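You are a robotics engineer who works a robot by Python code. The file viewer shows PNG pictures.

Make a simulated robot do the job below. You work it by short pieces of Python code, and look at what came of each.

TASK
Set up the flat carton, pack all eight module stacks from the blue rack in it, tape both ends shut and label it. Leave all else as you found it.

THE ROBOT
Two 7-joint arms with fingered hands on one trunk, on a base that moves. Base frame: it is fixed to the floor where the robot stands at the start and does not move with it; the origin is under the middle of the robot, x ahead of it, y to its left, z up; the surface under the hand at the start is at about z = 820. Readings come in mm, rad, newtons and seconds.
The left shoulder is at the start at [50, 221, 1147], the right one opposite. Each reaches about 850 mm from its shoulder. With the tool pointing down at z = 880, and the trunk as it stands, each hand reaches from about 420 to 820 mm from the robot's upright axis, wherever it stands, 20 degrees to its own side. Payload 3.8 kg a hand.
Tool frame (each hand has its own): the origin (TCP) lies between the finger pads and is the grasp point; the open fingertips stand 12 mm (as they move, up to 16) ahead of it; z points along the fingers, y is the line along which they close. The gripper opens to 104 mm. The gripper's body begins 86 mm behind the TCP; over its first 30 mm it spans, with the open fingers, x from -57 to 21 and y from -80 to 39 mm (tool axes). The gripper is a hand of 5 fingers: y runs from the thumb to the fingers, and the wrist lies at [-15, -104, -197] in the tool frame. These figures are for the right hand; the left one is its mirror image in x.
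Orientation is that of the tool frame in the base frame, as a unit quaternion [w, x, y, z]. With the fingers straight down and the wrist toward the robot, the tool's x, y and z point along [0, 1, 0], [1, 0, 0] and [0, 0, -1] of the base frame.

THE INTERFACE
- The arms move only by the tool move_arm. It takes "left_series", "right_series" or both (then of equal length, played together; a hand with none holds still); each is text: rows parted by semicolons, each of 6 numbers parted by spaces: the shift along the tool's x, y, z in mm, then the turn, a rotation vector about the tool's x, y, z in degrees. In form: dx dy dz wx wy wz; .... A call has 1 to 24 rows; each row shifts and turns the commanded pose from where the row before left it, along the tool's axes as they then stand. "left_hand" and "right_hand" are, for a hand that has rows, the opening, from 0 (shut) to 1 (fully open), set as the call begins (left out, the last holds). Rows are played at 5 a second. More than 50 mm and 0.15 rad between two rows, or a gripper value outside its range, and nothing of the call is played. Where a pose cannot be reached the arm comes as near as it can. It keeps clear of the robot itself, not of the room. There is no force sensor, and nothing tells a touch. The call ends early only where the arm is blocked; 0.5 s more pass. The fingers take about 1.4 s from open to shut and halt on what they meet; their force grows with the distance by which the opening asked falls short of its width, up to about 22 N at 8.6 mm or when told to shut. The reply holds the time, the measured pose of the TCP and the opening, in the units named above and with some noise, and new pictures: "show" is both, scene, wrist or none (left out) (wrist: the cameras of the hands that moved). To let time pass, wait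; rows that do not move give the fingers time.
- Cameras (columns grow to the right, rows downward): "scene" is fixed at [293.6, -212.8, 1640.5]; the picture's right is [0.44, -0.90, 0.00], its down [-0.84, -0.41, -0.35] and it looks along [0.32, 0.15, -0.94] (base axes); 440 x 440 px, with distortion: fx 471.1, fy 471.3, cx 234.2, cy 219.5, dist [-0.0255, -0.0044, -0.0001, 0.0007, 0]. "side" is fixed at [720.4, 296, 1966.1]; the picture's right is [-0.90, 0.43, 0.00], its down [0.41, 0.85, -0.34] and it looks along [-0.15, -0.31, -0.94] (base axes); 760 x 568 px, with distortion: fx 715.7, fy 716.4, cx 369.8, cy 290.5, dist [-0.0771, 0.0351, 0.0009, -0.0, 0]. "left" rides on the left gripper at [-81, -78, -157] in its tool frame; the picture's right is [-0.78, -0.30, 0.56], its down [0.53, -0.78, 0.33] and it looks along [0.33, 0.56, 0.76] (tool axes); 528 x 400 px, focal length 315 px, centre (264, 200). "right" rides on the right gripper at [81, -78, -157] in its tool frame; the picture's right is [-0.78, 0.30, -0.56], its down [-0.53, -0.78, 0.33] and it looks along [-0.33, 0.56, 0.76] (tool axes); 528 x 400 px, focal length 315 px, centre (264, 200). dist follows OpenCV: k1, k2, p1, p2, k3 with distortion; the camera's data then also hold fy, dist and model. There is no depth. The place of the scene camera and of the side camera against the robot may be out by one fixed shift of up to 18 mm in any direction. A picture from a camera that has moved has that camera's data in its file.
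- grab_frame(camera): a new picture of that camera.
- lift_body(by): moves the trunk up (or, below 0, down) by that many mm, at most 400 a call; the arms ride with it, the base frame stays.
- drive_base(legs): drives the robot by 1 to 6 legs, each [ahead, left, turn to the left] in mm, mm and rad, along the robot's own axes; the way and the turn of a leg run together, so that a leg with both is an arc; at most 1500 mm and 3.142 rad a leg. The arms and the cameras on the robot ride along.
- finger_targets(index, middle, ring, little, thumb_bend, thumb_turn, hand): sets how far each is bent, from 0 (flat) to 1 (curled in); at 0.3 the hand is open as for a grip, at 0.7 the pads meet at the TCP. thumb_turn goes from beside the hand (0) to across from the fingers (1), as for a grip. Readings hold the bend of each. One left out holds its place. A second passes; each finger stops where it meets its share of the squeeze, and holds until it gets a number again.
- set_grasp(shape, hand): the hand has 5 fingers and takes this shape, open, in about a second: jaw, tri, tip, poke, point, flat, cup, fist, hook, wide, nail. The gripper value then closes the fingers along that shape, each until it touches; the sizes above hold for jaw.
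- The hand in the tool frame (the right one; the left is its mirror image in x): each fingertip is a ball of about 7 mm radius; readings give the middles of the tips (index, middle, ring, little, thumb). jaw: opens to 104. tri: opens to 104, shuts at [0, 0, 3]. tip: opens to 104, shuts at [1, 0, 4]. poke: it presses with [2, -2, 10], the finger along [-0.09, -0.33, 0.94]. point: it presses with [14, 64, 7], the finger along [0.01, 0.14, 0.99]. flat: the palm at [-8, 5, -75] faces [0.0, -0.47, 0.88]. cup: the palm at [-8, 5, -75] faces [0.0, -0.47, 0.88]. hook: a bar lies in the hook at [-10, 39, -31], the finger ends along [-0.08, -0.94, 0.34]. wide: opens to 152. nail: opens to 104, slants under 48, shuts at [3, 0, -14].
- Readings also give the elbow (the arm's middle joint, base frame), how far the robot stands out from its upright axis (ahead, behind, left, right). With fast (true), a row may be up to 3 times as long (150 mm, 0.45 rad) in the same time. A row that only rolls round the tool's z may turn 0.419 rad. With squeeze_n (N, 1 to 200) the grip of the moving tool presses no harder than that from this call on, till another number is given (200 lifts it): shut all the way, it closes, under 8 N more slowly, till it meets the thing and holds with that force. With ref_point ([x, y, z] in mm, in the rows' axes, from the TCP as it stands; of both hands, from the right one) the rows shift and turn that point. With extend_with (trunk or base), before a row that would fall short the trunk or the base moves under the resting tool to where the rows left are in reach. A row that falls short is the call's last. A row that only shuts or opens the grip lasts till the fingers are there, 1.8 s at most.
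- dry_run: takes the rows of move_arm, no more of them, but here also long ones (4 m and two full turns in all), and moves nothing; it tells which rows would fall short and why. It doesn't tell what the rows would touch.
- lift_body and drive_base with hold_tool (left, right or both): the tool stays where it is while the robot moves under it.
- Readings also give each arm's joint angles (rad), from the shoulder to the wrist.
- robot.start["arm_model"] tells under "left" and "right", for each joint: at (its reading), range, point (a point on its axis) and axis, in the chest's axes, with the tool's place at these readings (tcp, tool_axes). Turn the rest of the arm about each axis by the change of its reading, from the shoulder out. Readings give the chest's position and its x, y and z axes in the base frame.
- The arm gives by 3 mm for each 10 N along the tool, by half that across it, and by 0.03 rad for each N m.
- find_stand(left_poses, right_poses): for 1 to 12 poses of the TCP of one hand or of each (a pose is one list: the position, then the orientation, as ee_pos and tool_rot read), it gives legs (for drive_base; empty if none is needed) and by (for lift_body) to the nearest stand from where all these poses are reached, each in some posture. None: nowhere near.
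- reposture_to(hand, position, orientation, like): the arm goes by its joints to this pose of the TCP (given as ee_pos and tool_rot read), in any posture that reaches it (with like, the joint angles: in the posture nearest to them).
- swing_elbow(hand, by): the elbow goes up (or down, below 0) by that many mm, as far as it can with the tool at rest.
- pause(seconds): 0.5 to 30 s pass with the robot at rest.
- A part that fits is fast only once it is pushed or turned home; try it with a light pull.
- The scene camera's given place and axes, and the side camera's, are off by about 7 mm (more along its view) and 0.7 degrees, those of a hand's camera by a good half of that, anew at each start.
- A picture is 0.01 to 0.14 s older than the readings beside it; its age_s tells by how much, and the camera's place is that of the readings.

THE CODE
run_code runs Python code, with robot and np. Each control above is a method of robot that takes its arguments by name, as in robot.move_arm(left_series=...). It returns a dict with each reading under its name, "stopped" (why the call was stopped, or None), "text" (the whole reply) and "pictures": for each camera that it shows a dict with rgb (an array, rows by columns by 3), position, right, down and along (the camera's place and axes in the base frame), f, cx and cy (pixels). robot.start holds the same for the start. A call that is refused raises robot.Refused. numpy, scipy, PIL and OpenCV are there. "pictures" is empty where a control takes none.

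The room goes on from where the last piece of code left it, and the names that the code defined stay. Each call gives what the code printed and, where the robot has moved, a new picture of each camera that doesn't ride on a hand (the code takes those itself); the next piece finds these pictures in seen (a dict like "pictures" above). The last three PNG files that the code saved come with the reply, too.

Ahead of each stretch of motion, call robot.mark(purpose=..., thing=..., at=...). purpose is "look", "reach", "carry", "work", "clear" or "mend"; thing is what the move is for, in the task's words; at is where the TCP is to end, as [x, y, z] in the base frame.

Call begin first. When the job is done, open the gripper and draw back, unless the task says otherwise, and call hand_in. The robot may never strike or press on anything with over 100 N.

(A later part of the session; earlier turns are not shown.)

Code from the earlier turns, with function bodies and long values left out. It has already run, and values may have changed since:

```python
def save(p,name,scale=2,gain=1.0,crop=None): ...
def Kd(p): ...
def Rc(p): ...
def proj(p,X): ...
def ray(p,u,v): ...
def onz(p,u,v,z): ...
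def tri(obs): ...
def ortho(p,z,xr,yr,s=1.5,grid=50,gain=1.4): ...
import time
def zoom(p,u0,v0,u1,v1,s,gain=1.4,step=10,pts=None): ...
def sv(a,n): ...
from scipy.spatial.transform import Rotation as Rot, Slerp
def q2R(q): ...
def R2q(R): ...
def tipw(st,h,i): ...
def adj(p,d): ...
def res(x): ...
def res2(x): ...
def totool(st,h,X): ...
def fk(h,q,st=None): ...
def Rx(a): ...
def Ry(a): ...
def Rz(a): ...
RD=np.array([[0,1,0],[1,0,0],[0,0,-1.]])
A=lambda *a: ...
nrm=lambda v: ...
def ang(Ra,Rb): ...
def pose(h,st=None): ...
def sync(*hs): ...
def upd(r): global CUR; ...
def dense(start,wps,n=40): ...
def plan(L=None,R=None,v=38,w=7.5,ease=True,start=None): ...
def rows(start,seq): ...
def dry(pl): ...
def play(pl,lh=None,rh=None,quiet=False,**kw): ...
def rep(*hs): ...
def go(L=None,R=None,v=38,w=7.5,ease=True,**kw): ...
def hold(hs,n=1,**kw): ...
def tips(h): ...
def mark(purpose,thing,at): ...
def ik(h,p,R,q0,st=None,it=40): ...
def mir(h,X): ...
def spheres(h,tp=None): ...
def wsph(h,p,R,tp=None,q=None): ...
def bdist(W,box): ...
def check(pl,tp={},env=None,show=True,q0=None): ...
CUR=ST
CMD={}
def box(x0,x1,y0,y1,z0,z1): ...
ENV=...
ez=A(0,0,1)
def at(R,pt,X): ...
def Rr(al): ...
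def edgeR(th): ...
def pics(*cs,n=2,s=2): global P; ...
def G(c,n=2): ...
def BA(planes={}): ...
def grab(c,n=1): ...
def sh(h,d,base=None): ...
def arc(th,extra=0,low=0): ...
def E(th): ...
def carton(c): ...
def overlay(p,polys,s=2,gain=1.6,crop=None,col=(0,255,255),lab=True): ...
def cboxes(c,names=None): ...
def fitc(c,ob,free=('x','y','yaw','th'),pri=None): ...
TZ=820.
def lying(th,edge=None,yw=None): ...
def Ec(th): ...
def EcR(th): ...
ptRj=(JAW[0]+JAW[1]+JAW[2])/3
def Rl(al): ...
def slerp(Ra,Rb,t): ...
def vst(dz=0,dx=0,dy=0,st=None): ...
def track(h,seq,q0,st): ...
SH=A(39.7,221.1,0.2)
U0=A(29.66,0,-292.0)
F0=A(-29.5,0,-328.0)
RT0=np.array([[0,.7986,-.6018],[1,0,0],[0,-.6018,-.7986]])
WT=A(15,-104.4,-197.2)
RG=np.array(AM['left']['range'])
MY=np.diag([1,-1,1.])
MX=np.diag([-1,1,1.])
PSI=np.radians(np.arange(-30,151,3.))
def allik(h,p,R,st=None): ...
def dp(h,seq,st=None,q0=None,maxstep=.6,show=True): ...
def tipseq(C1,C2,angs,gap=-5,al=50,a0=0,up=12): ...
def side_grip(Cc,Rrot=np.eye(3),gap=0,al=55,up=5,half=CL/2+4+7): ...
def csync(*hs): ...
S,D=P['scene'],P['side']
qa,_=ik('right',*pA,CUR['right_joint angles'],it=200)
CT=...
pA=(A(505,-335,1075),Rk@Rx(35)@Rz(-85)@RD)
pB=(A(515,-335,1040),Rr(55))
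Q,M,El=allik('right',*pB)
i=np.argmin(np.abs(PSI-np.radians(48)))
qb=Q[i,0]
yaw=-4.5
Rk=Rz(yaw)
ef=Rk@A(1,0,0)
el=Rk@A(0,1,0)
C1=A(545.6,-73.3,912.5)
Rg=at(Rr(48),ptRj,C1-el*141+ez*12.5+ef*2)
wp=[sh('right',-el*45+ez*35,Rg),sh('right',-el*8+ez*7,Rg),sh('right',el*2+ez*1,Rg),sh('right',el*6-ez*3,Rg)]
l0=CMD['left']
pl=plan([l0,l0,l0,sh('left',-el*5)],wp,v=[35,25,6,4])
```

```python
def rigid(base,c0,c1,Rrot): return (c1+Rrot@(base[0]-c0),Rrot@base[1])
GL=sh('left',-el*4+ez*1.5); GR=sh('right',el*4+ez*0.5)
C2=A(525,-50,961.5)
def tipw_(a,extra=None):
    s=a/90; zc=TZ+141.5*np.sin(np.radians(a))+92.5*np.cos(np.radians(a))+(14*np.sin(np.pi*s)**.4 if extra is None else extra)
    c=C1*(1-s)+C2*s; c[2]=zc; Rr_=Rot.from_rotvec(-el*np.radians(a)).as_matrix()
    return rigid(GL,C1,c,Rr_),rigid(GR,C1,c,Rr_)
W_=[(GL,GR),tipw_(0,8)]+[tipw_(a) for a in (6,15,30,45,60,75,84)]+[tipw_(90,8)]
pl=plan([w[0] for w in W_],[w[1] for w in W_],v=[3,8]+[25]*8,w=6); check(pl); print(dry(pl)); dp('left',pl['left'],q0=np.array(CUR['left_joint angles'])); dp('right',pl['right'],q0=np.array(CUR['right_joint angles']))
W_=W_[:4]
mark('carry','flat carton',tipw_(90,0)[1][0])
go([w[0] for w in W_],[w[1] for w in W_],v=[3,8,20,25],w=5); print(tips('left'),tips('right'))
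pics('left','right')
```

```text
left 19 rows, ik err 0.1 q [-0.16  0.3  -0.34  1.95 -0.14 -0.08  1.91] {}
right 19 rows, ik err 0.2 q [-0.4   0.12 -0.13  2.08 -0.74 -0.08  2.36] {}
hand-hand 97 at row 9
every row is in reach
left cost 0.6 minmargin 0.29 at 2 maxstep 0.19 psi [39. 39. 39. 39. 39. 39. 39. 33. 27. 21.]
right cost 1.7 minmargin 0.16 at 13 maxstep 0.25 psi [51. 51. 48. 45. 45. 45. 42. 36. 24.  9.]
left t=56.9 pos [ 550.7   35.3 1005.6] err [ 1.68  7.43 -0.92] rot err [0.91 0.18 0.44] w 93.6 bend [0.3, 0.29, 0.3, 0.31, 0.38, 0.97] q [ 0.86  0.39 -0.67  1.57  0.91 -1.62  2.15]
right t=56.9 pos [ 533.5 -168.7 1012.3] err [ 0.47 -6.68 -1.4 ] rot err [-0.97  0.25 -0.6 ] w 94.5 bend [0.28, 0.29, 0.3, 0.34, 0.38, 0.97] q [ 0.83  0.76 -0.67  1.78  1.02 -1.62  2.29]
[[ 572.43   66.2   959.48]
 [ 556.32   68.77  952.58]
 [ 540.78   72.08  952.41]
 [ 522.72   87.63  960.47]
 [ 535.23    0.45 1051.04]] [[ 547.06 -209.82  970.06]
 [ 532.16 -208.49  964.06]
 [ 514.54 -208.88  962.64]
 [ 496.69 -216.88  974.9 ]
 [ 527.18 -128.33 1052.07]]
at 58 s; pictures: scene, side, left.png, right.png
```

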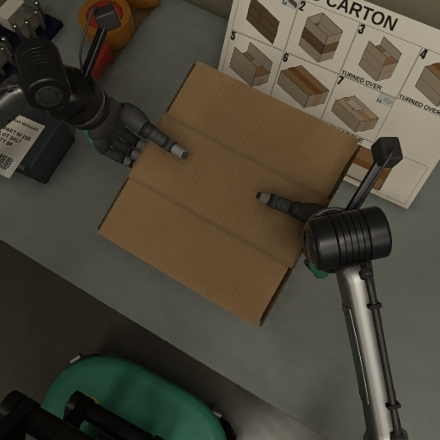

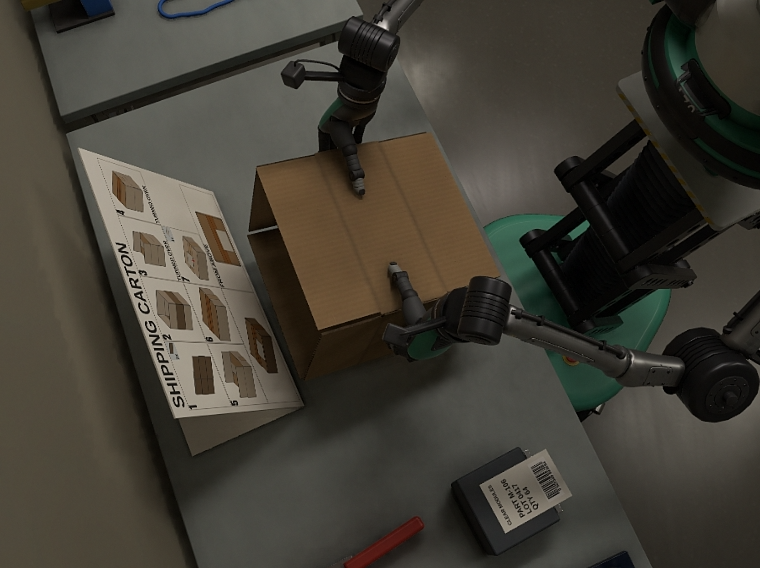

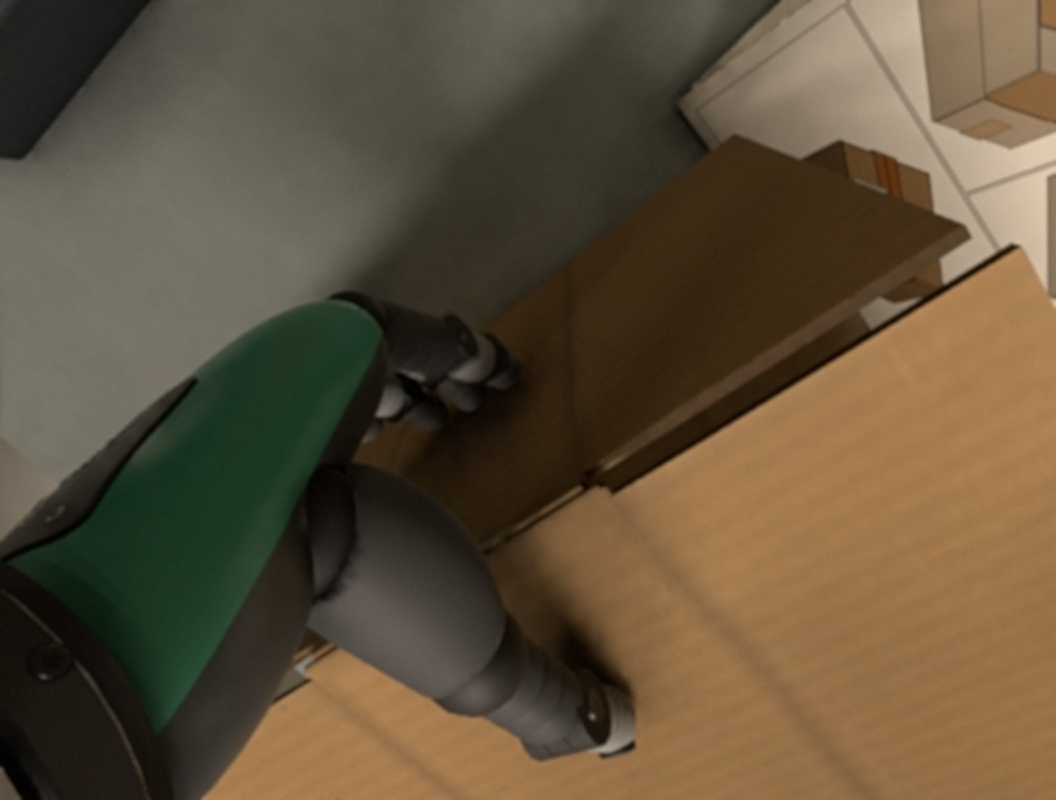

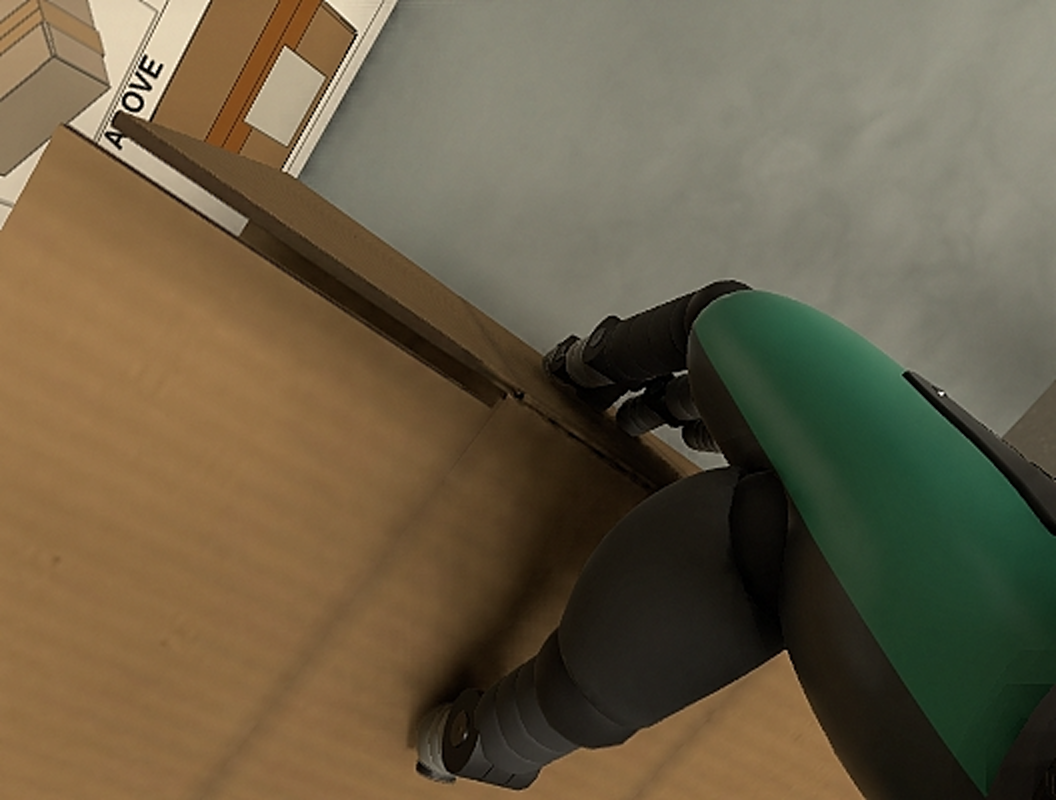

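```python
W_=[tipw_(a) for a in (30,45,60,75,84)]+[tipw_(90,6)]
pl=plan([w[0] for w in W_],[w[1] for w in W_],v=25,w=6); print(dry(pl))
play(pl); print(tips('left'),tips('right'))
pics('left','right')
```

```text
every row is in reach
left t=64.1 pos [485.9  59.  979. ] err [ 1.54  7.98 -0.66] rot err [0.3  0.43 1.12] w 91.9 bend [0.33, 0.3, 0.3, 0.31, 0.38, 0.97] q [-0.16  0.35 -0.36  1.96 -0.59 -0.11  2.38]
right t=64.1 pos [ 462.9 -147.2  980. ] err [ 0.68 -8.82 -0.5 ] rot err [-0.32  0.14 -1.3 ] w 94.9 bend [0.28, 0.3, 0.3, 0.34, 0.38, 0.97] q [-0.38  0.3  -0.21  2.09 -1.27 -0.24  3.01]
[[536.27  86.81 984.92]
 [538.5   86.59 968.3 ]
 [536.47  91.35 953.  ]
 [524.77 106.5  936.68]
 [436.13  26.73 978.39]] [[ 504.55 -190.54  986.34]
 [ 504.63 -188.1   968.82]
 [ 503.34 -192.02  953.15]
 [ 486.25 -200.68  939.14]
 [ 424.22 -102.76  979.95]]
at 66 s; pictures: scene, side, left.png, right.png
```

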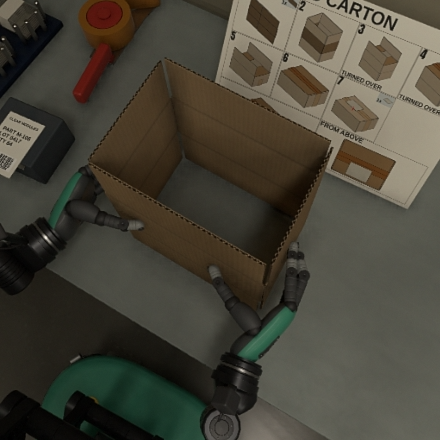

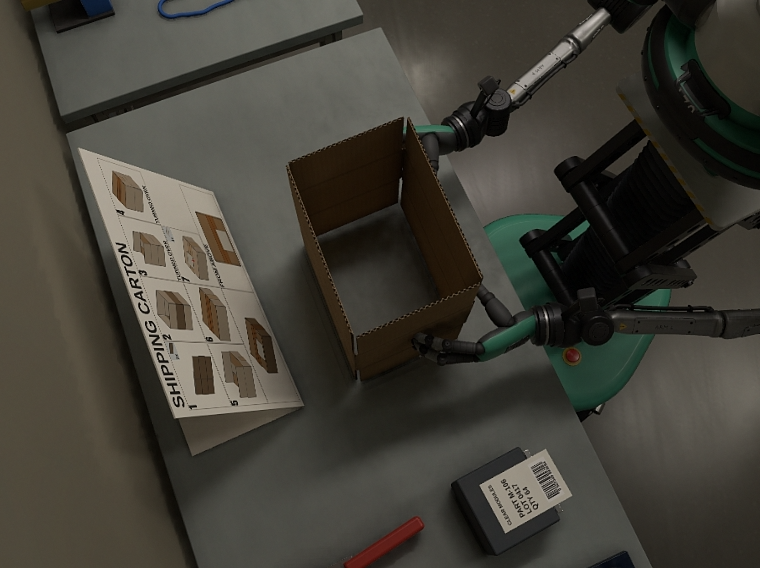

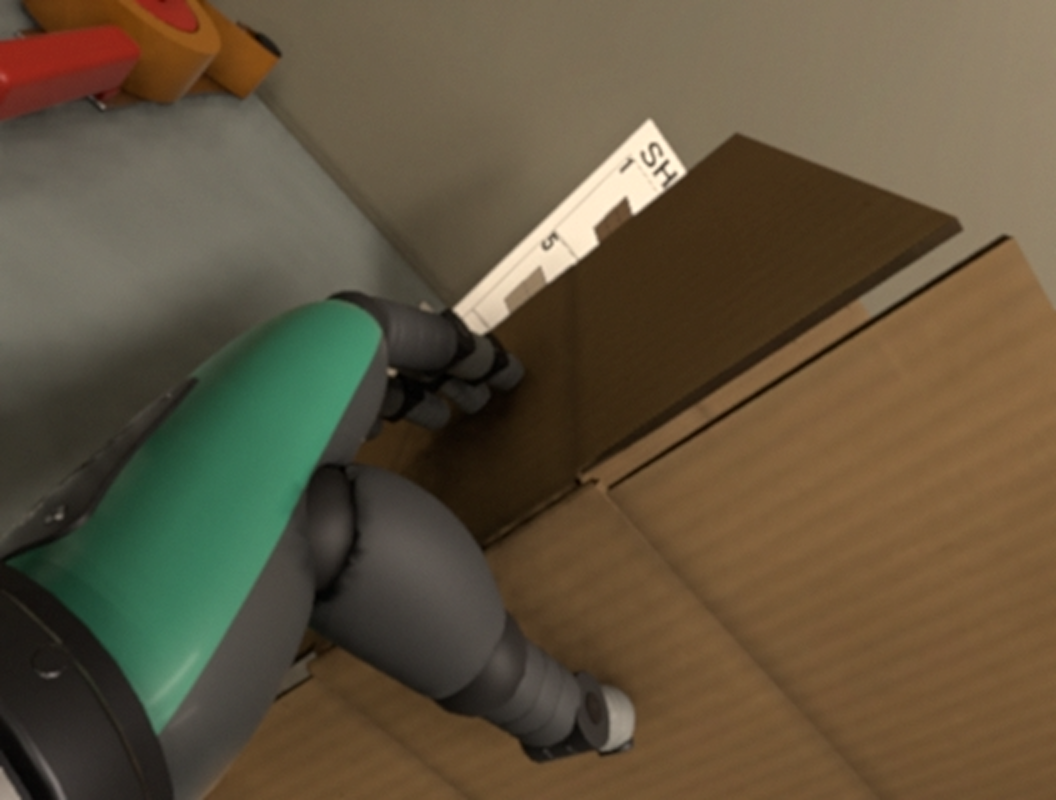

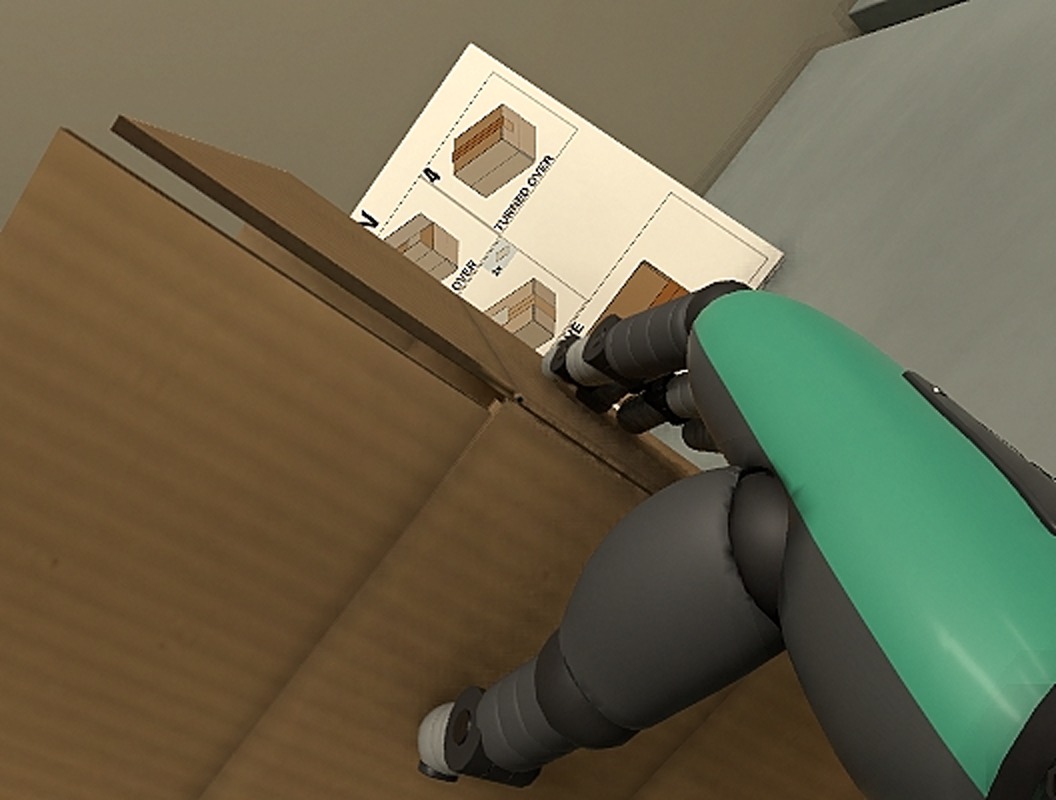

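```python
S,D=P['scene'],P['side']
def standing(c,yw,th=90,f=None): return dict(R=Rz(yw)@Ry(-90),t=np.array(c,float),th=th,f=f or {})
CT=fitc(standing((525,-50,967),yaw),[(S,'Bp',2,89,163),(S,'Bp',3,266,263),(S,'Cp',3,167,59),(S,'Cp',2,331,141),(D,'Bp',2,482,276),(D,'Bp',3,409,118),(D,'Cp',2,287,166),(D,'Cp',3,354,337),(D,'Cm',3,357,377),(P['right'],'Bp',3,32,64),(P['left'],'Bp',2,504,118),(P['left'],'Ap',2,368,67),(P['left'],'Ap',3,478,111),(P['right'],'Dp',2,58,61),(P['right'],'Dp',3,143,86)],('x','y','z','yaw','roll','pitch','th'))
print(carton(CT)['Cm'],carton(CT)['Bm'])
sv(overlay(S,carton(CT),3,crop=(50,40,380,340)),'a.png'); sv(overlay(D,carton(CT),3,crop=(250,90,560,420)),'b.png'); sv(overlay(P['right'],carton(CT),2,2),'c.png')
```

```text
fit rms 1.66 t [526.59 -52.23 964.66] th 93.7 {'x': 1.6, 'y': -2.2, 'z': -2.3, 'yaw': -0.5, 'roll': -0.9, 'pitch': 1.3, 'th': 3.7}
[[ 627.69   70.73  909.59]
 [ 605.55 -181.26  913.82]
 [ 603.57 -182.6   823.85]
 [ 625.71   69.39  819.62]] [[ 423.26 -176.7   917.76]
 [ 445.39   75.29  913.53]
 [ 443.41   73.95  823.56]
 [ 421.28 -178.04  827.8 ]]
at 66 s; pictures: a.png, b.png, c.png
```

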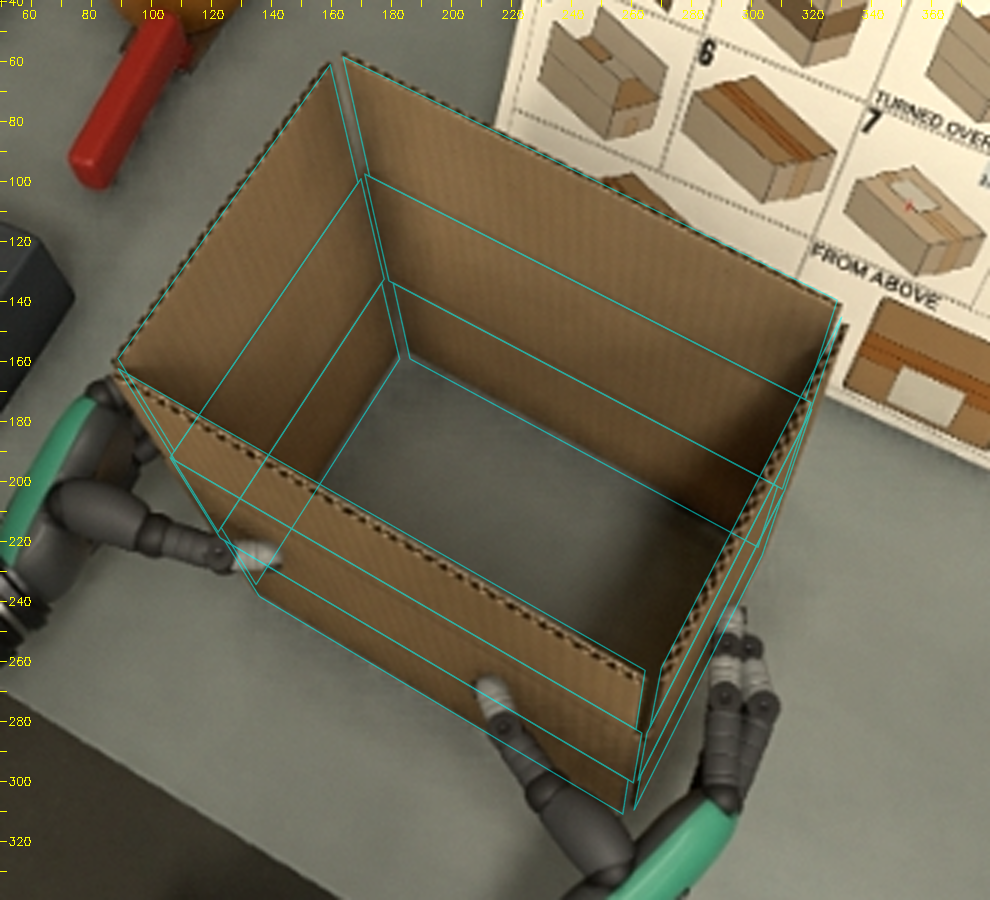

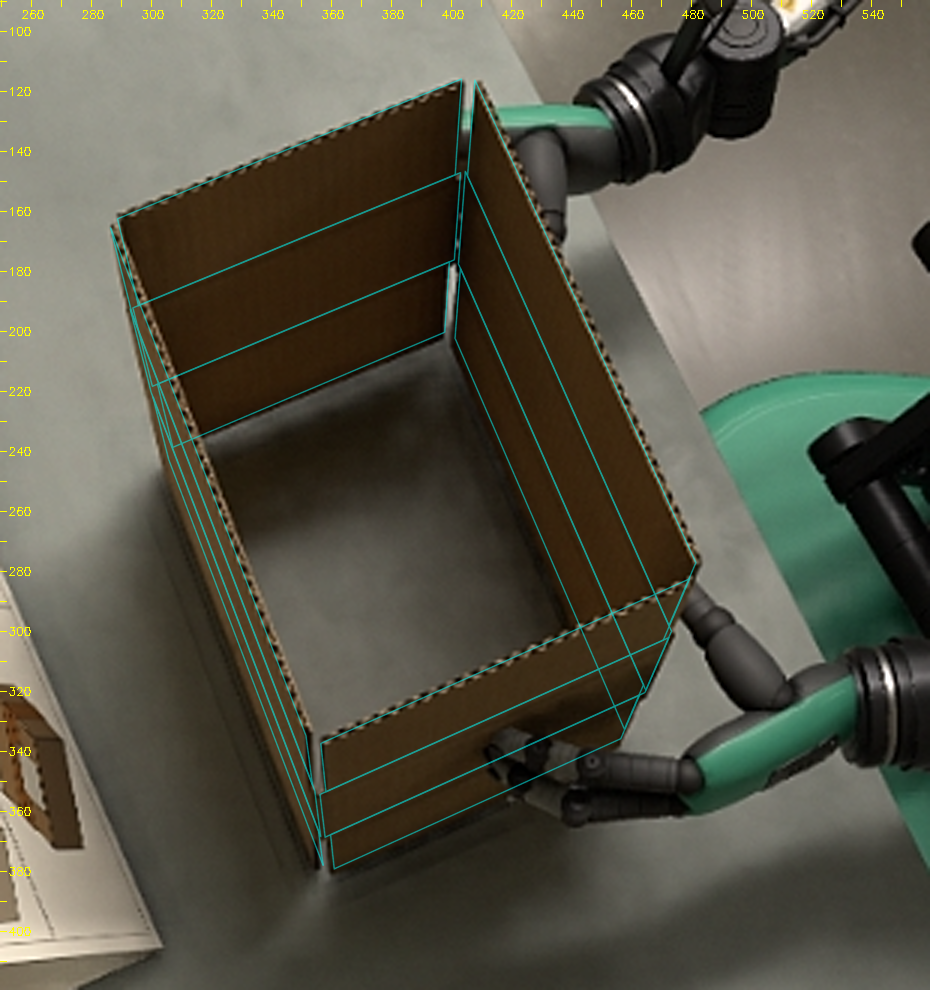

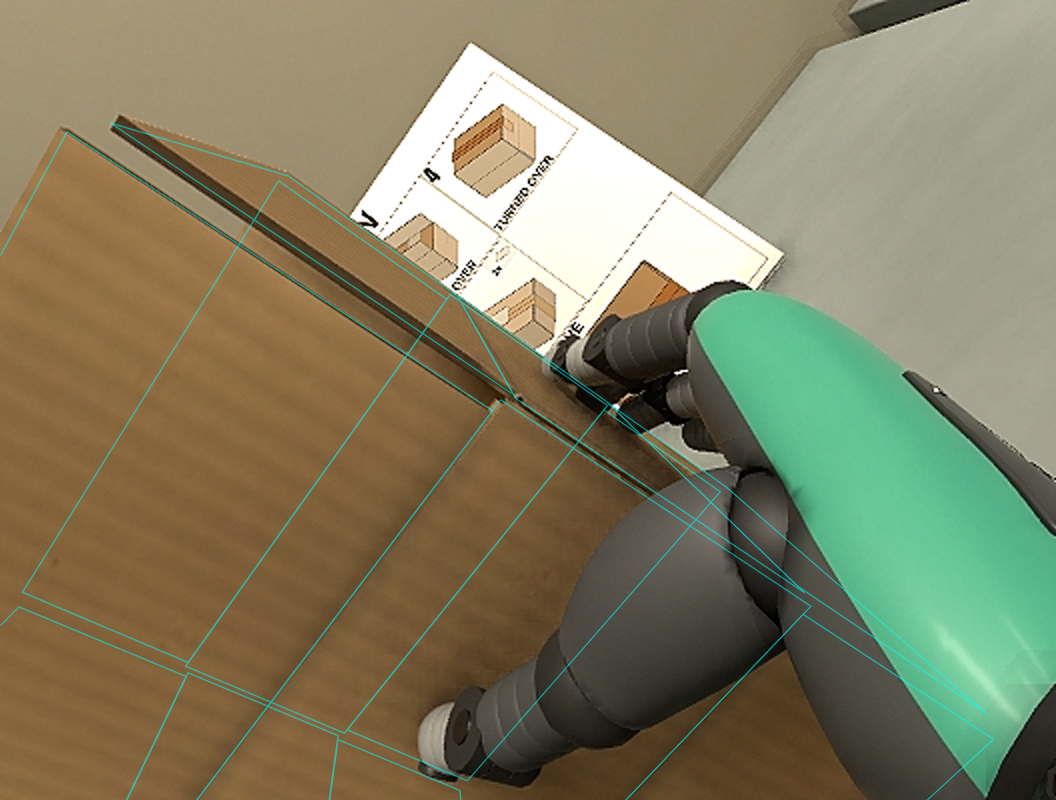

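```python
lw=[sh('left',-ez*6),sh('left',-ez*6+el*8-ef*2),sh('left',-ez*5+el*16-ef*8)]
rw=[sh('right',-ez*7),sh('right',-ez*7-el*8-ef*2),sh('right',-ez*6-el*17-ef*8)]
mark('carry','flat carton',rw[0][0])
go(lw,rw,v=[4,4,5]); print(tips('left'),tips('right'))
pics('left','right')
```

```text
left t=67.8 pos [478.2  69.6 973.1] err [ 0.56  2.   -1.56] rot err [ 0.02 -0.06  0.35] w 93.5 bend [0.37, 0.35, 0.3, 0.31, 0.34, 0.98] q [-0.19  0.37 -0.34  1.96 -0.57 -0.07  2.38]
right t=67.8 pos [ 452.6 -155.3  973.3] err [-0.31 -0.6  -1.2 ] rot err [0.08 0.03 0.27] w 90.0 bend [0.33, 0.38, 0.3, 0.34, 0.37, 0.98] q [-0.44  0.17 -0.1   2.09 -1.22 -0.05  2.9 ]
[[522.94  90.55 978.41]
 [525.62  92.61 961.64]
 [529.42 101.14 947.38]
 [518.06 116.37 930.88]
 [430.86  38.3  972.03]] [[ 492.86 -191.11  979.23]
 [ 488.85 -186.19  962.24]
 [ 494.3  -198.81  946.22]
 [ 477.48 -207.84  932.12]
 [ 415.38 -113.12  973.07]]
at 69 s; pictures: scene, side, left.png, right.png
```

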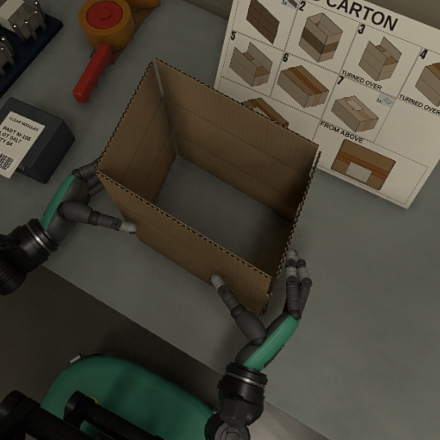

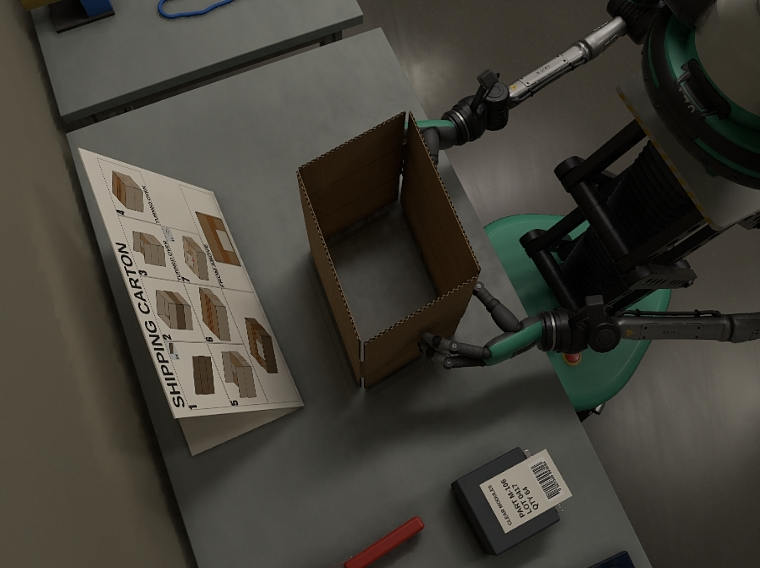

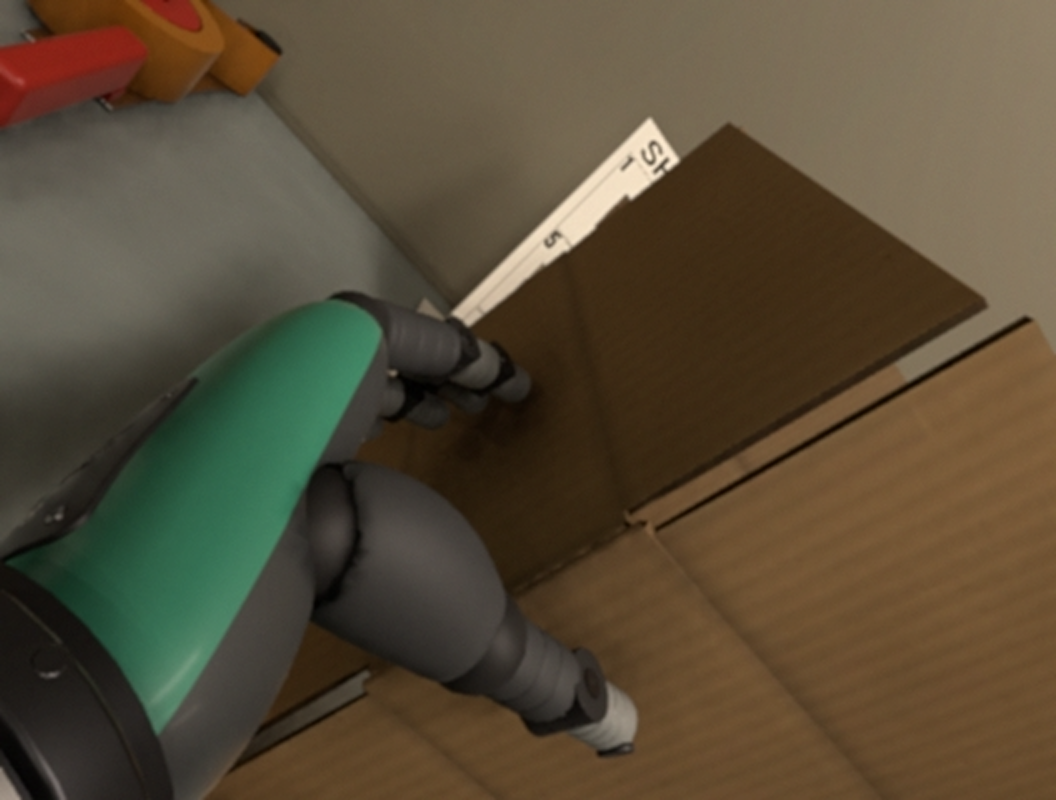

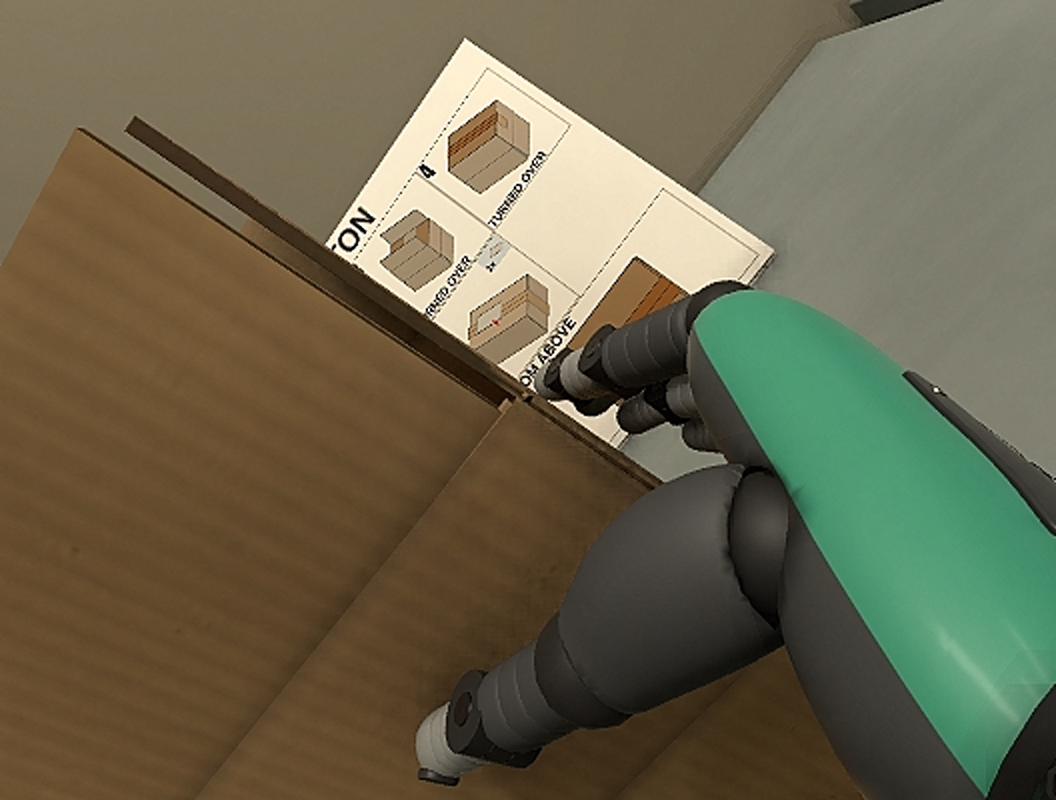

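```python
S,D=P['scene'],P['side']
CT=fitc(standing((518,-50,961.5),yaw,102),[(S,'Bp',2,97,172),(S,'Bp',3,271,279),(S,'Cp',3,157,59),(S,'Cp',2,318,145),(D,'Bp',2,479,270),(D,'Bp',3,411,113),(D,'Cp',2,298,171),(D,'Cp',3,359,343),(D,'Cm',3,361,386),(P['right'],'Bp',3,40,64),(P['left'],'Bp',2,514,159),(P['left'],'Ap',2,364,62),(P['left'],'Ap',3,491,149),(P['right'],'Dp',2,65,62)],('x','y','z','yaw','roll','pitch','th'))
for h in ('left','right'):
    T=np.c_[tips(h),np.full(5,7.)]; b=cboxes(CT); print(h,bdist(T,b['A' if h=='left' else 'D']),bdist(T,b['B']))
sv(overlay(S,carton(CT),3,crop=(50,40,380,340)),'a.png'); sv(overlay(D,carton(CT),3,crop=(250,90,560,420)),'b.png')
```

```text
fit rms 1.94 t [521.79 -49.56 960.78] th 103.3 {'x': 3.8, 'y': 0.4, 'z': -0.7, 'yaw': -2.2, 'roll': 0.6, 'pitch': 0.7, 'th': 1.3}
left [ 2.73  4.27 12.12 28.36 27.8 ] [70.82 74.13 80.66 77.79  3.1 ]
right [ 0.52 -4.62  8.74 15.94 68.2 ] [67.51 63.19 70.3  56.08  0.83]
at 69 s; pictures: a.png, b.png
```

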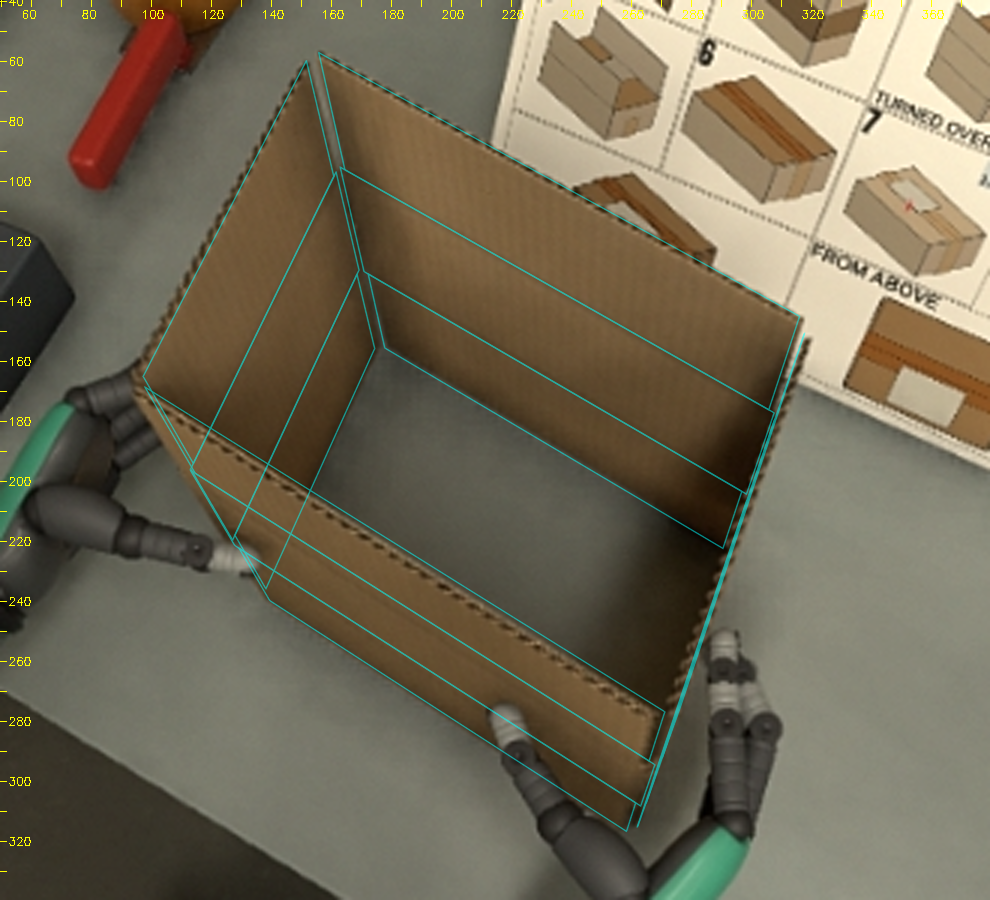

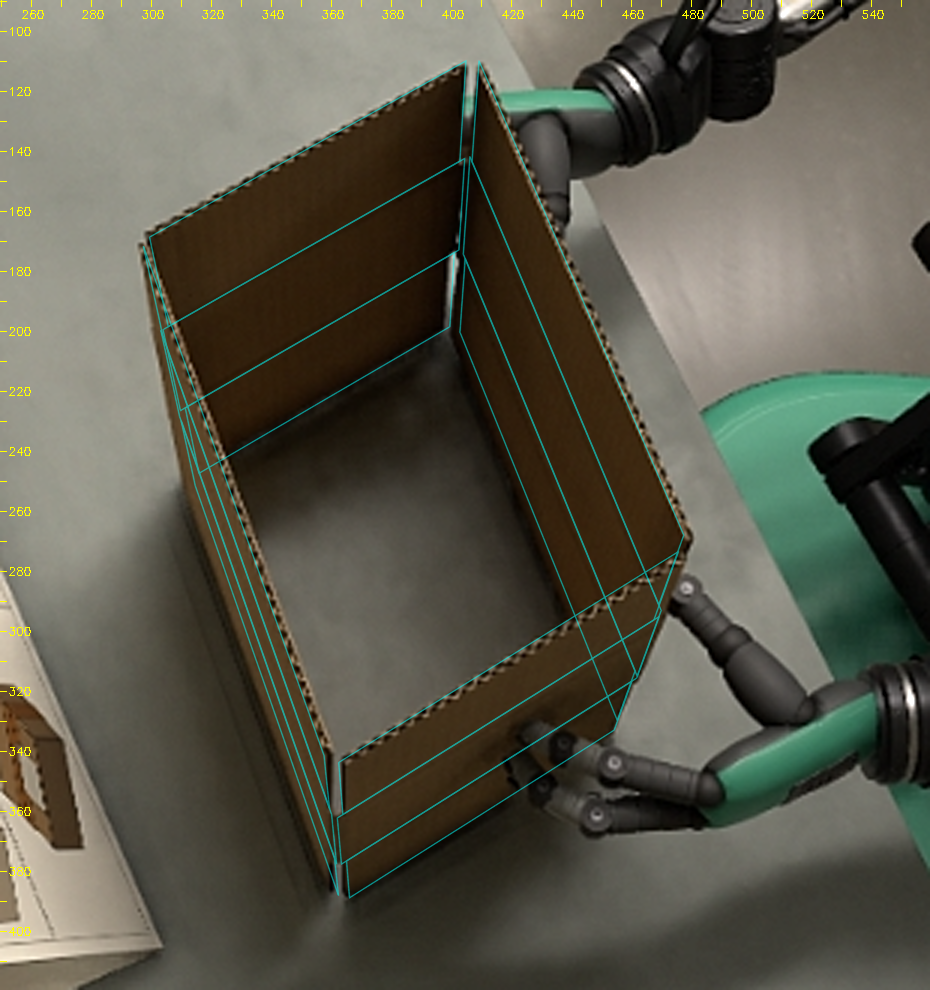

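```python
cd=carton(CT); print(cd['Dp'],cd['Ap'])
def flapframe(c,n):
    v=carton({**c,'f':{}})[n]; mid=(v[0]+v[1])/2; e=nrm(v[1]-v[0]); up=nrm(v[3]-v[0]); nin=np.cross(e,up); nin*=np.sign(nin@(c['t']-mid)); 
    if n[0] in 'AD' and e[0]<0: e=-e
    if n[0] in 'BC' and e[1]<0: e=-e
    return mid,e,up,nin
def onflap(c,n,f,r,s=0,off=9):
    mid,e,up,nin=flapframe(c,n); f=np.radians(f); d=up*np.cos(f)+nin*np.sin(f); o=up*np.sin(f)-nin*np.cos(f)
    return mid+e*s+d*r+o*off
def Rdown(yw,tilt=0,roll=0): return Rz(yw)@RD@Rx(-tilt)@Ry(roll)   # tilt>0: tool z leans toward the finger side
print(Rdown(90,20))
pre=at(Rdown(85,25),ptRj,onflap(CT,'Dp',0,62,-25,32))
r0=CMD['right']; w1=sh('right',-el*32-ef*8+ez*5)
w2=(A(470,-255,1030),slerp(r0[1],pre[1],.45))
envc=dict(ENV); envc.update(cboxes(CT))
pl=plan(R=[w1,w2,pre]); check(pl,env=envc); print(dry(pl)); q,m=dp('right',pl['right'],q0=np.array(CUR['right_joint angles'])); print(q[::3],pre[0])
```

```text
[[ 593.38 -170.4  1006.58]
 [ 421.55 -190.37 1008.49]
 [ 422.67 -191.36 1098.48]
 [ 594.5  -171.38 1096.56]] [[ 451.38   70.22 1010.98]
 [ 623.22   90.2  1009.06]
 [ 624.33   89.21 1099.05]
 [ 452.5    69.24 1100.96]]
[[-1.    0.    0.  ]
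 [ 0.    0.94  0.34]
 [ 0.    0.34 -0.94]]
right 20 rows, ik err 0.1 q [ 0.57  0.71 -0.04  1.44 -1.35  1.73  1.94] {'D': (2, 'ttip', 4), 'Dp': (22, 'ttip', 5), 'Dm': (39, 'tip', 0), 'B': (-1, 'ttip', 4), 'Bp': (24, 'ttip', 4)}
hand-hand 153 at row 0
every row is in reach
right cost 55.2 minmargin -0.12 at 0 maxstep 0.38 psi [12. 18. 24. 30. 30. 30. 30. 30. 30. 30.]
[[-0.49  0.18 -0.04  2.12 -1.42 -0.02  3.12]
 [-0.42  0.3   0.13  2.03 -1.    0.32  2.68]
 [-0.26  0.5   0.21  1.87 -0.92  0.63  2.55]
 [-0.06  0.61  0.23  1.7  -0.97  0.97  2.43]
 [ 0.15  0.69  0.16  1.57 -1.04  1.24  2.28]
 [ 0.36  0.74  0.05  1.47 -1.14  1.48  2.12]
 [ 0.55  0.74 -0.06  1.44 -1.29  1.68  1.96]] [ 471.37 -269.33 1046.45]
at 69 s; pictures: scene, side
```

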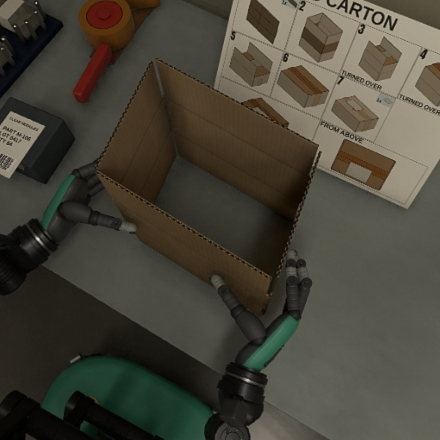

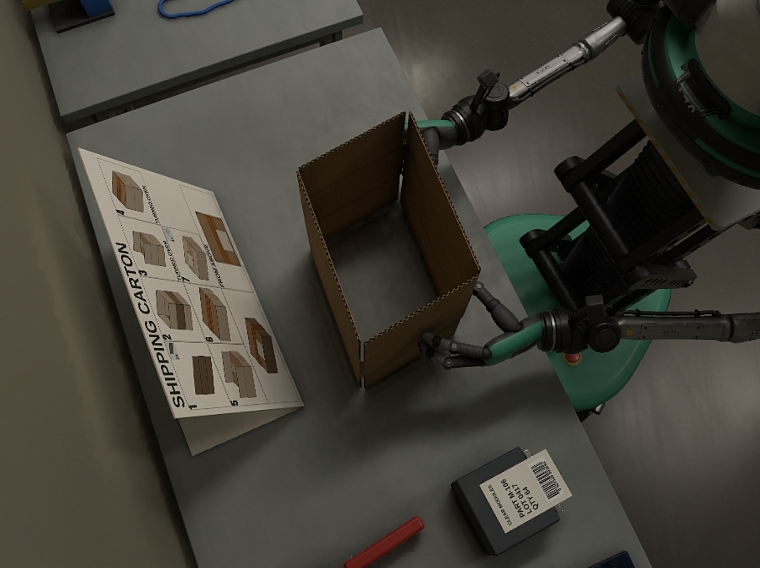

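```python
Rp=lambda a: Rot.from_rotvec(el*np.radians(a)).as_matrix()   # + = pitch forward-pointing hand down
fc=lambda P_: P_[0]+P_[1]@ptRj
f0=fc(r0)
w1=at(Rp(6)@r0[1],ptRj,f0-el*20-ef*14+ez*10)
w2=at(Rp(28)@Rx(0)@Rz(-12)@r0[1],ptRj,f0-el*62-ef*26+ez*35)
w3=at(slerp(w2[1],pre[1],.5),ptRj,A(472,-268,1040))
pl=plan(R=[w1,w2,w3,pre]); o=check(pl,env=envc); print(np.array(o['right'])[::3]); print(dry(pl))
test={'right':pl['right'][::2]+[pre,(pre[0]+A(0,-60,100),Rdown(-20,0))]}; print(dry(test))
```

```text
right 25 rows, ik err 15.1 q [ 0.58  0.76 -0.1   1.44 -1.29  1.68  1.92] {'D': (6, 'tip', 0), 'Dp': (13, 'ttip', 4), 'Dm': (37, 'tip', 0), 'B': (7, 'ttip', 2), 'Bp': (-4, 'ttip', 4)}
hand-hand 149 at row 0
[[-0.47  0.49 -0.18  2.21 -0.99 -0.32  2.91]
 [-0.14  1.12 -0.4   2.47 -0.24 -1.08  2.87]
 [-0.54  1.33 -0.02  2.46 -0.32 -0.78  2.9 ]
 [-0.93  1.2   0.41  2.33 -0.67 -0.27  2.88]
 [-0.64  0.84  0.4   2.15 -1.09  0.4   2.86]
 [-0.21  0.47  0.47  1.98 -1.38  1.12  2.67]
 [ 0.05  0.51  0.4   1.79 -1.37  1.43  2.42]
 [ 0.3   0.66  0.18  1.6  -1.32  1.59  2.16]
 [ 0.58  0.76 -0.1   1.44 -1.29  1.68  1.92]]
every row is in reach
right hand would fall short: row 15 (row 15: joint 2, 7 at its end (1 is at the shoulder); short by 29.0 mm and 0.489 rad; another posture of the arm reaches the last pose; with extend_with the robot looks for a place from which the rows are in reach)
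at 69 s; pictures: scene, side
```

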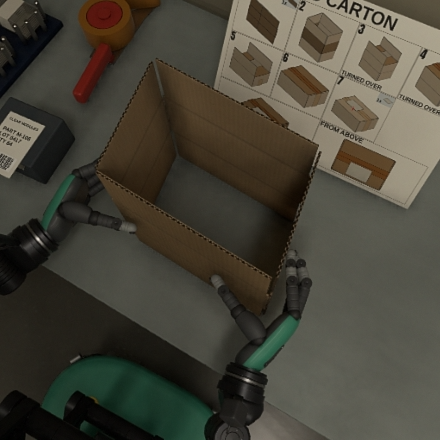

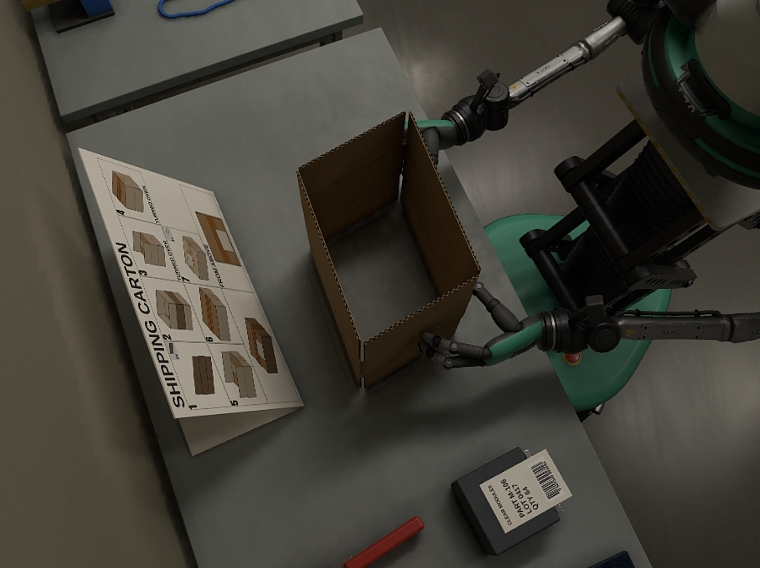

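```python
lib4='''
def rotn(ax,a):
    c,s=np.cos(a),np.sin(a); R=np.zeros((len(a),3,3)); i,j=[(1,2),(2,0),(0,1)][ax]
    R[:,ax,ax]=1; R[:,i,i]=c; R[:,j,j]=c; R[:,i,j]=-s; R[:,j,i]=s; return R
def fkn(h,Q,st=None):
    st=st or CUR; C=np.array(st['chest axes']).T; c=np.array(st['chest position'])
    Rs=rotn(1,-Q[:,0])@rotn(0,Q[:,1])@rotn(2,Q[:,2]); E=SH+Rs@U0; R4=Rs@rotn(1,-Q[:,3]); W=E+R4@F0
    R=R4@rotn(2,Q[:,4])@rotn(1,-Q[:,5])@rotn(2,Q[:,6])@RT0; p=W-R@WT
    if h=='right': p=p@MY; E=E@MY; W=W@MY; R=MY@R@MX
    return p@C.T+c, C@R, W@C.T+c, E@C.T+c
def sphn(h,p,R,W,E,S):
    X=np.einsum('nij,kj->nki',R,S[:,:3])+p[:,None]; t=np.linspace(.15,1,8)
    F=W[:,None]*(1-t)[None,:,None]+E[:,None]*t[None,:,None]
    return np.concatenate([X,F],1),np.concatenate([S[:,3],28+22*t*t])
def clear_n(X,r,env,others=None):
    d=np.full(X.shape[0],1e3)
    for c,R,hs in env.values():
        e=np.abs((X-c)@R)-hs; d=np.minimum(d,(np.linalg.norm(np.maximum(e,0),axis=2)+np.minimum(e.max(2),0)-r).min(1))
    if others is not None: d=np.minimum(d,(np.linalg.norm(X[:,:,None]-others[None,None,:,:3],axis=3)-r[None,:,None]-others[None,None,:,3]).min((1,2))-15)
    return d
def qof(h,P_,psi=45,br=0,st=None):
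    Q,M,El=allik(h,*P_,st); c=np.maximum(0,.3-M[:,br])*8+np.abs(PSI-np.radians(psi)); i=c.argmin(); return Q[i,br],M[i,br]
def jplan(h,goal,env,qg=None,q0=None,start=None,tp=None,margin=22,extra=None,others='auto',st=None,K=3,n=36,psi=45):
    from scipy.optimize import minimize
    from scipy.special import comb
    start=start or CMD[h]; q0=np.array(CUR[h+'_joint angles'] if q0 is None else q0)
    if qg is None: qg,m=qof(h,goal,psi,st=st)
    S,_=spheres(h,tp)
    if extra is not None: S=np.vstack([S,extra])
    if isinstance(others,str):
        o='left' if h=='right' else 'right'; others=wsph(o,*CMD[o],None,np.array(CUR[o+'_joint angles']))[0][::2]
    t=np.linspace(0,1,n); B=np.array([comb(K+1,k)*t**k*(1-t)**(K+1-k) for k in range(K+2)]).T
    base=np.linspace(q0,qg,K+2)
    def ev(x):
        Cq=base.copy(); Cq[1:-1]+=x.reshape(K,7); Q=B@Cq; p,R,W,E=fkn(h,Q,st); X,r=sphn(h,p,R,W,E,S); d=clear_n(X,r,env,others)
        dp_=np.linalg.norm(np.diff(p,axis=0),axis=1); da=np.arccos(np.clip((np.einsum('nij,nij->n',R[1:],R[:-1])-1)/2,-1,1))
        return Q,p,R,d,dp_,da
    d0=ev(np.zeros(K*7))[3]; need=np.minimum(margin,np.minimum(d0[0]-1+t*150,d0[-1]-1+(1-t)*150))
    def cost(x):
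        Q,p,R,d,dp_,da=ev(x); m=np.minimum(Q-RG[:,0],RG[:,1]-Q)
        return n*((dp_/200)**2+da**2*1.5+.25*(np.diff(Q,axis=0)**2).sum(1)).sum()+(np.maximum(0,need-d)**2).sum()*.02+(np.maximum(0,.12-m)**2).sum()*30
    s=minimize(cost,np.zeros(K*7),method='L-BFGS-B',options=dict(maxiter=60,eps=1e-4)); Q,p,R,d,dp_,da=ev(s.x)
    e0=start[0]-p[0]; e1=goal[0]-p[-1]; r0=Rot.from_matrix(start[1]@R[0].T).as_rotvec(); r1=Rot.from_matrix(goal[1]@R[-1].T).as_rotvec()
    out=[(p[k]+e0*(1-t[k])+e1*t[k],Rot.from_rotvec(r0*(1-t[k])+r1*t[k]).as_matrix()@R[k]) for k in range(n)]
    print('jplan',h,'len %.0f mm %.0f deg'%(dp_.sum(),np.degrees(da.sum())),'clear short by %.0f'%np.max(need-d),'min %.0f'%d.min(),'qg',qg)
    return out[5::5]
'''
open('lib4.py','w').write(lib4); exec(lib4)
t0=time.time(); wp=jplan('right',pre,envc,psi=55); print(time.time()-t0)
pl=plan(R=wp); o=check(pl,env=envc); print(np.array(o['right'])[::3]); print(dry(pl))
test={'right':pl['right'][::2]+[pre,(pre[0]+A(0,-60,100),Rdown(-20,0))]}; print(dry(test))
```

```text
jplan right len 191 mm 147 deg clear short by 1 min -6 qg [ 0.7   1.02 -0.47  1.44  2.16 -1.47 -1.32]
25.98469305038452
right 21 rows, ik err 0.3 q [ 0.59  0.85 -0.2   1.44 -1.2   1.62  1.9 ] {'D': (2, 'tip', 0), 'Dp': (21, 'tip', 0), 'Dm': (34, 'tip', 0), 'B': (11, 'ttip', 0), 'Bp': (36, 'finger', 0), 'Bm': (44, 'finger', 0)}
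hand-hand 145 at row 0
[[-0.49  0.27 -0.09  2.13 -1.22 -0.08  2.9 ]
 [-0.58  0.84 -0.08  2.25 -1.1  -0.31  2.89]
 [-0.61  1.37 -0.03  2.25 -0.94 -0.42  2.87]
 [-0.34  1.55 -0.16  2.14 -1.02 -0.16  2.87]
 [-0.09  0.96  0.07  1.97 -1.48  0.73  2.76]
 [ 0.2   0.82  0.06  1.76 -1.39  1.2   2.38]
 [ 0.46  0.82 -0.07  1.54 -1.27  1.5   2.06]]
every row is in reach
every row is in reach
at 69 s; pictures: scene, side
```

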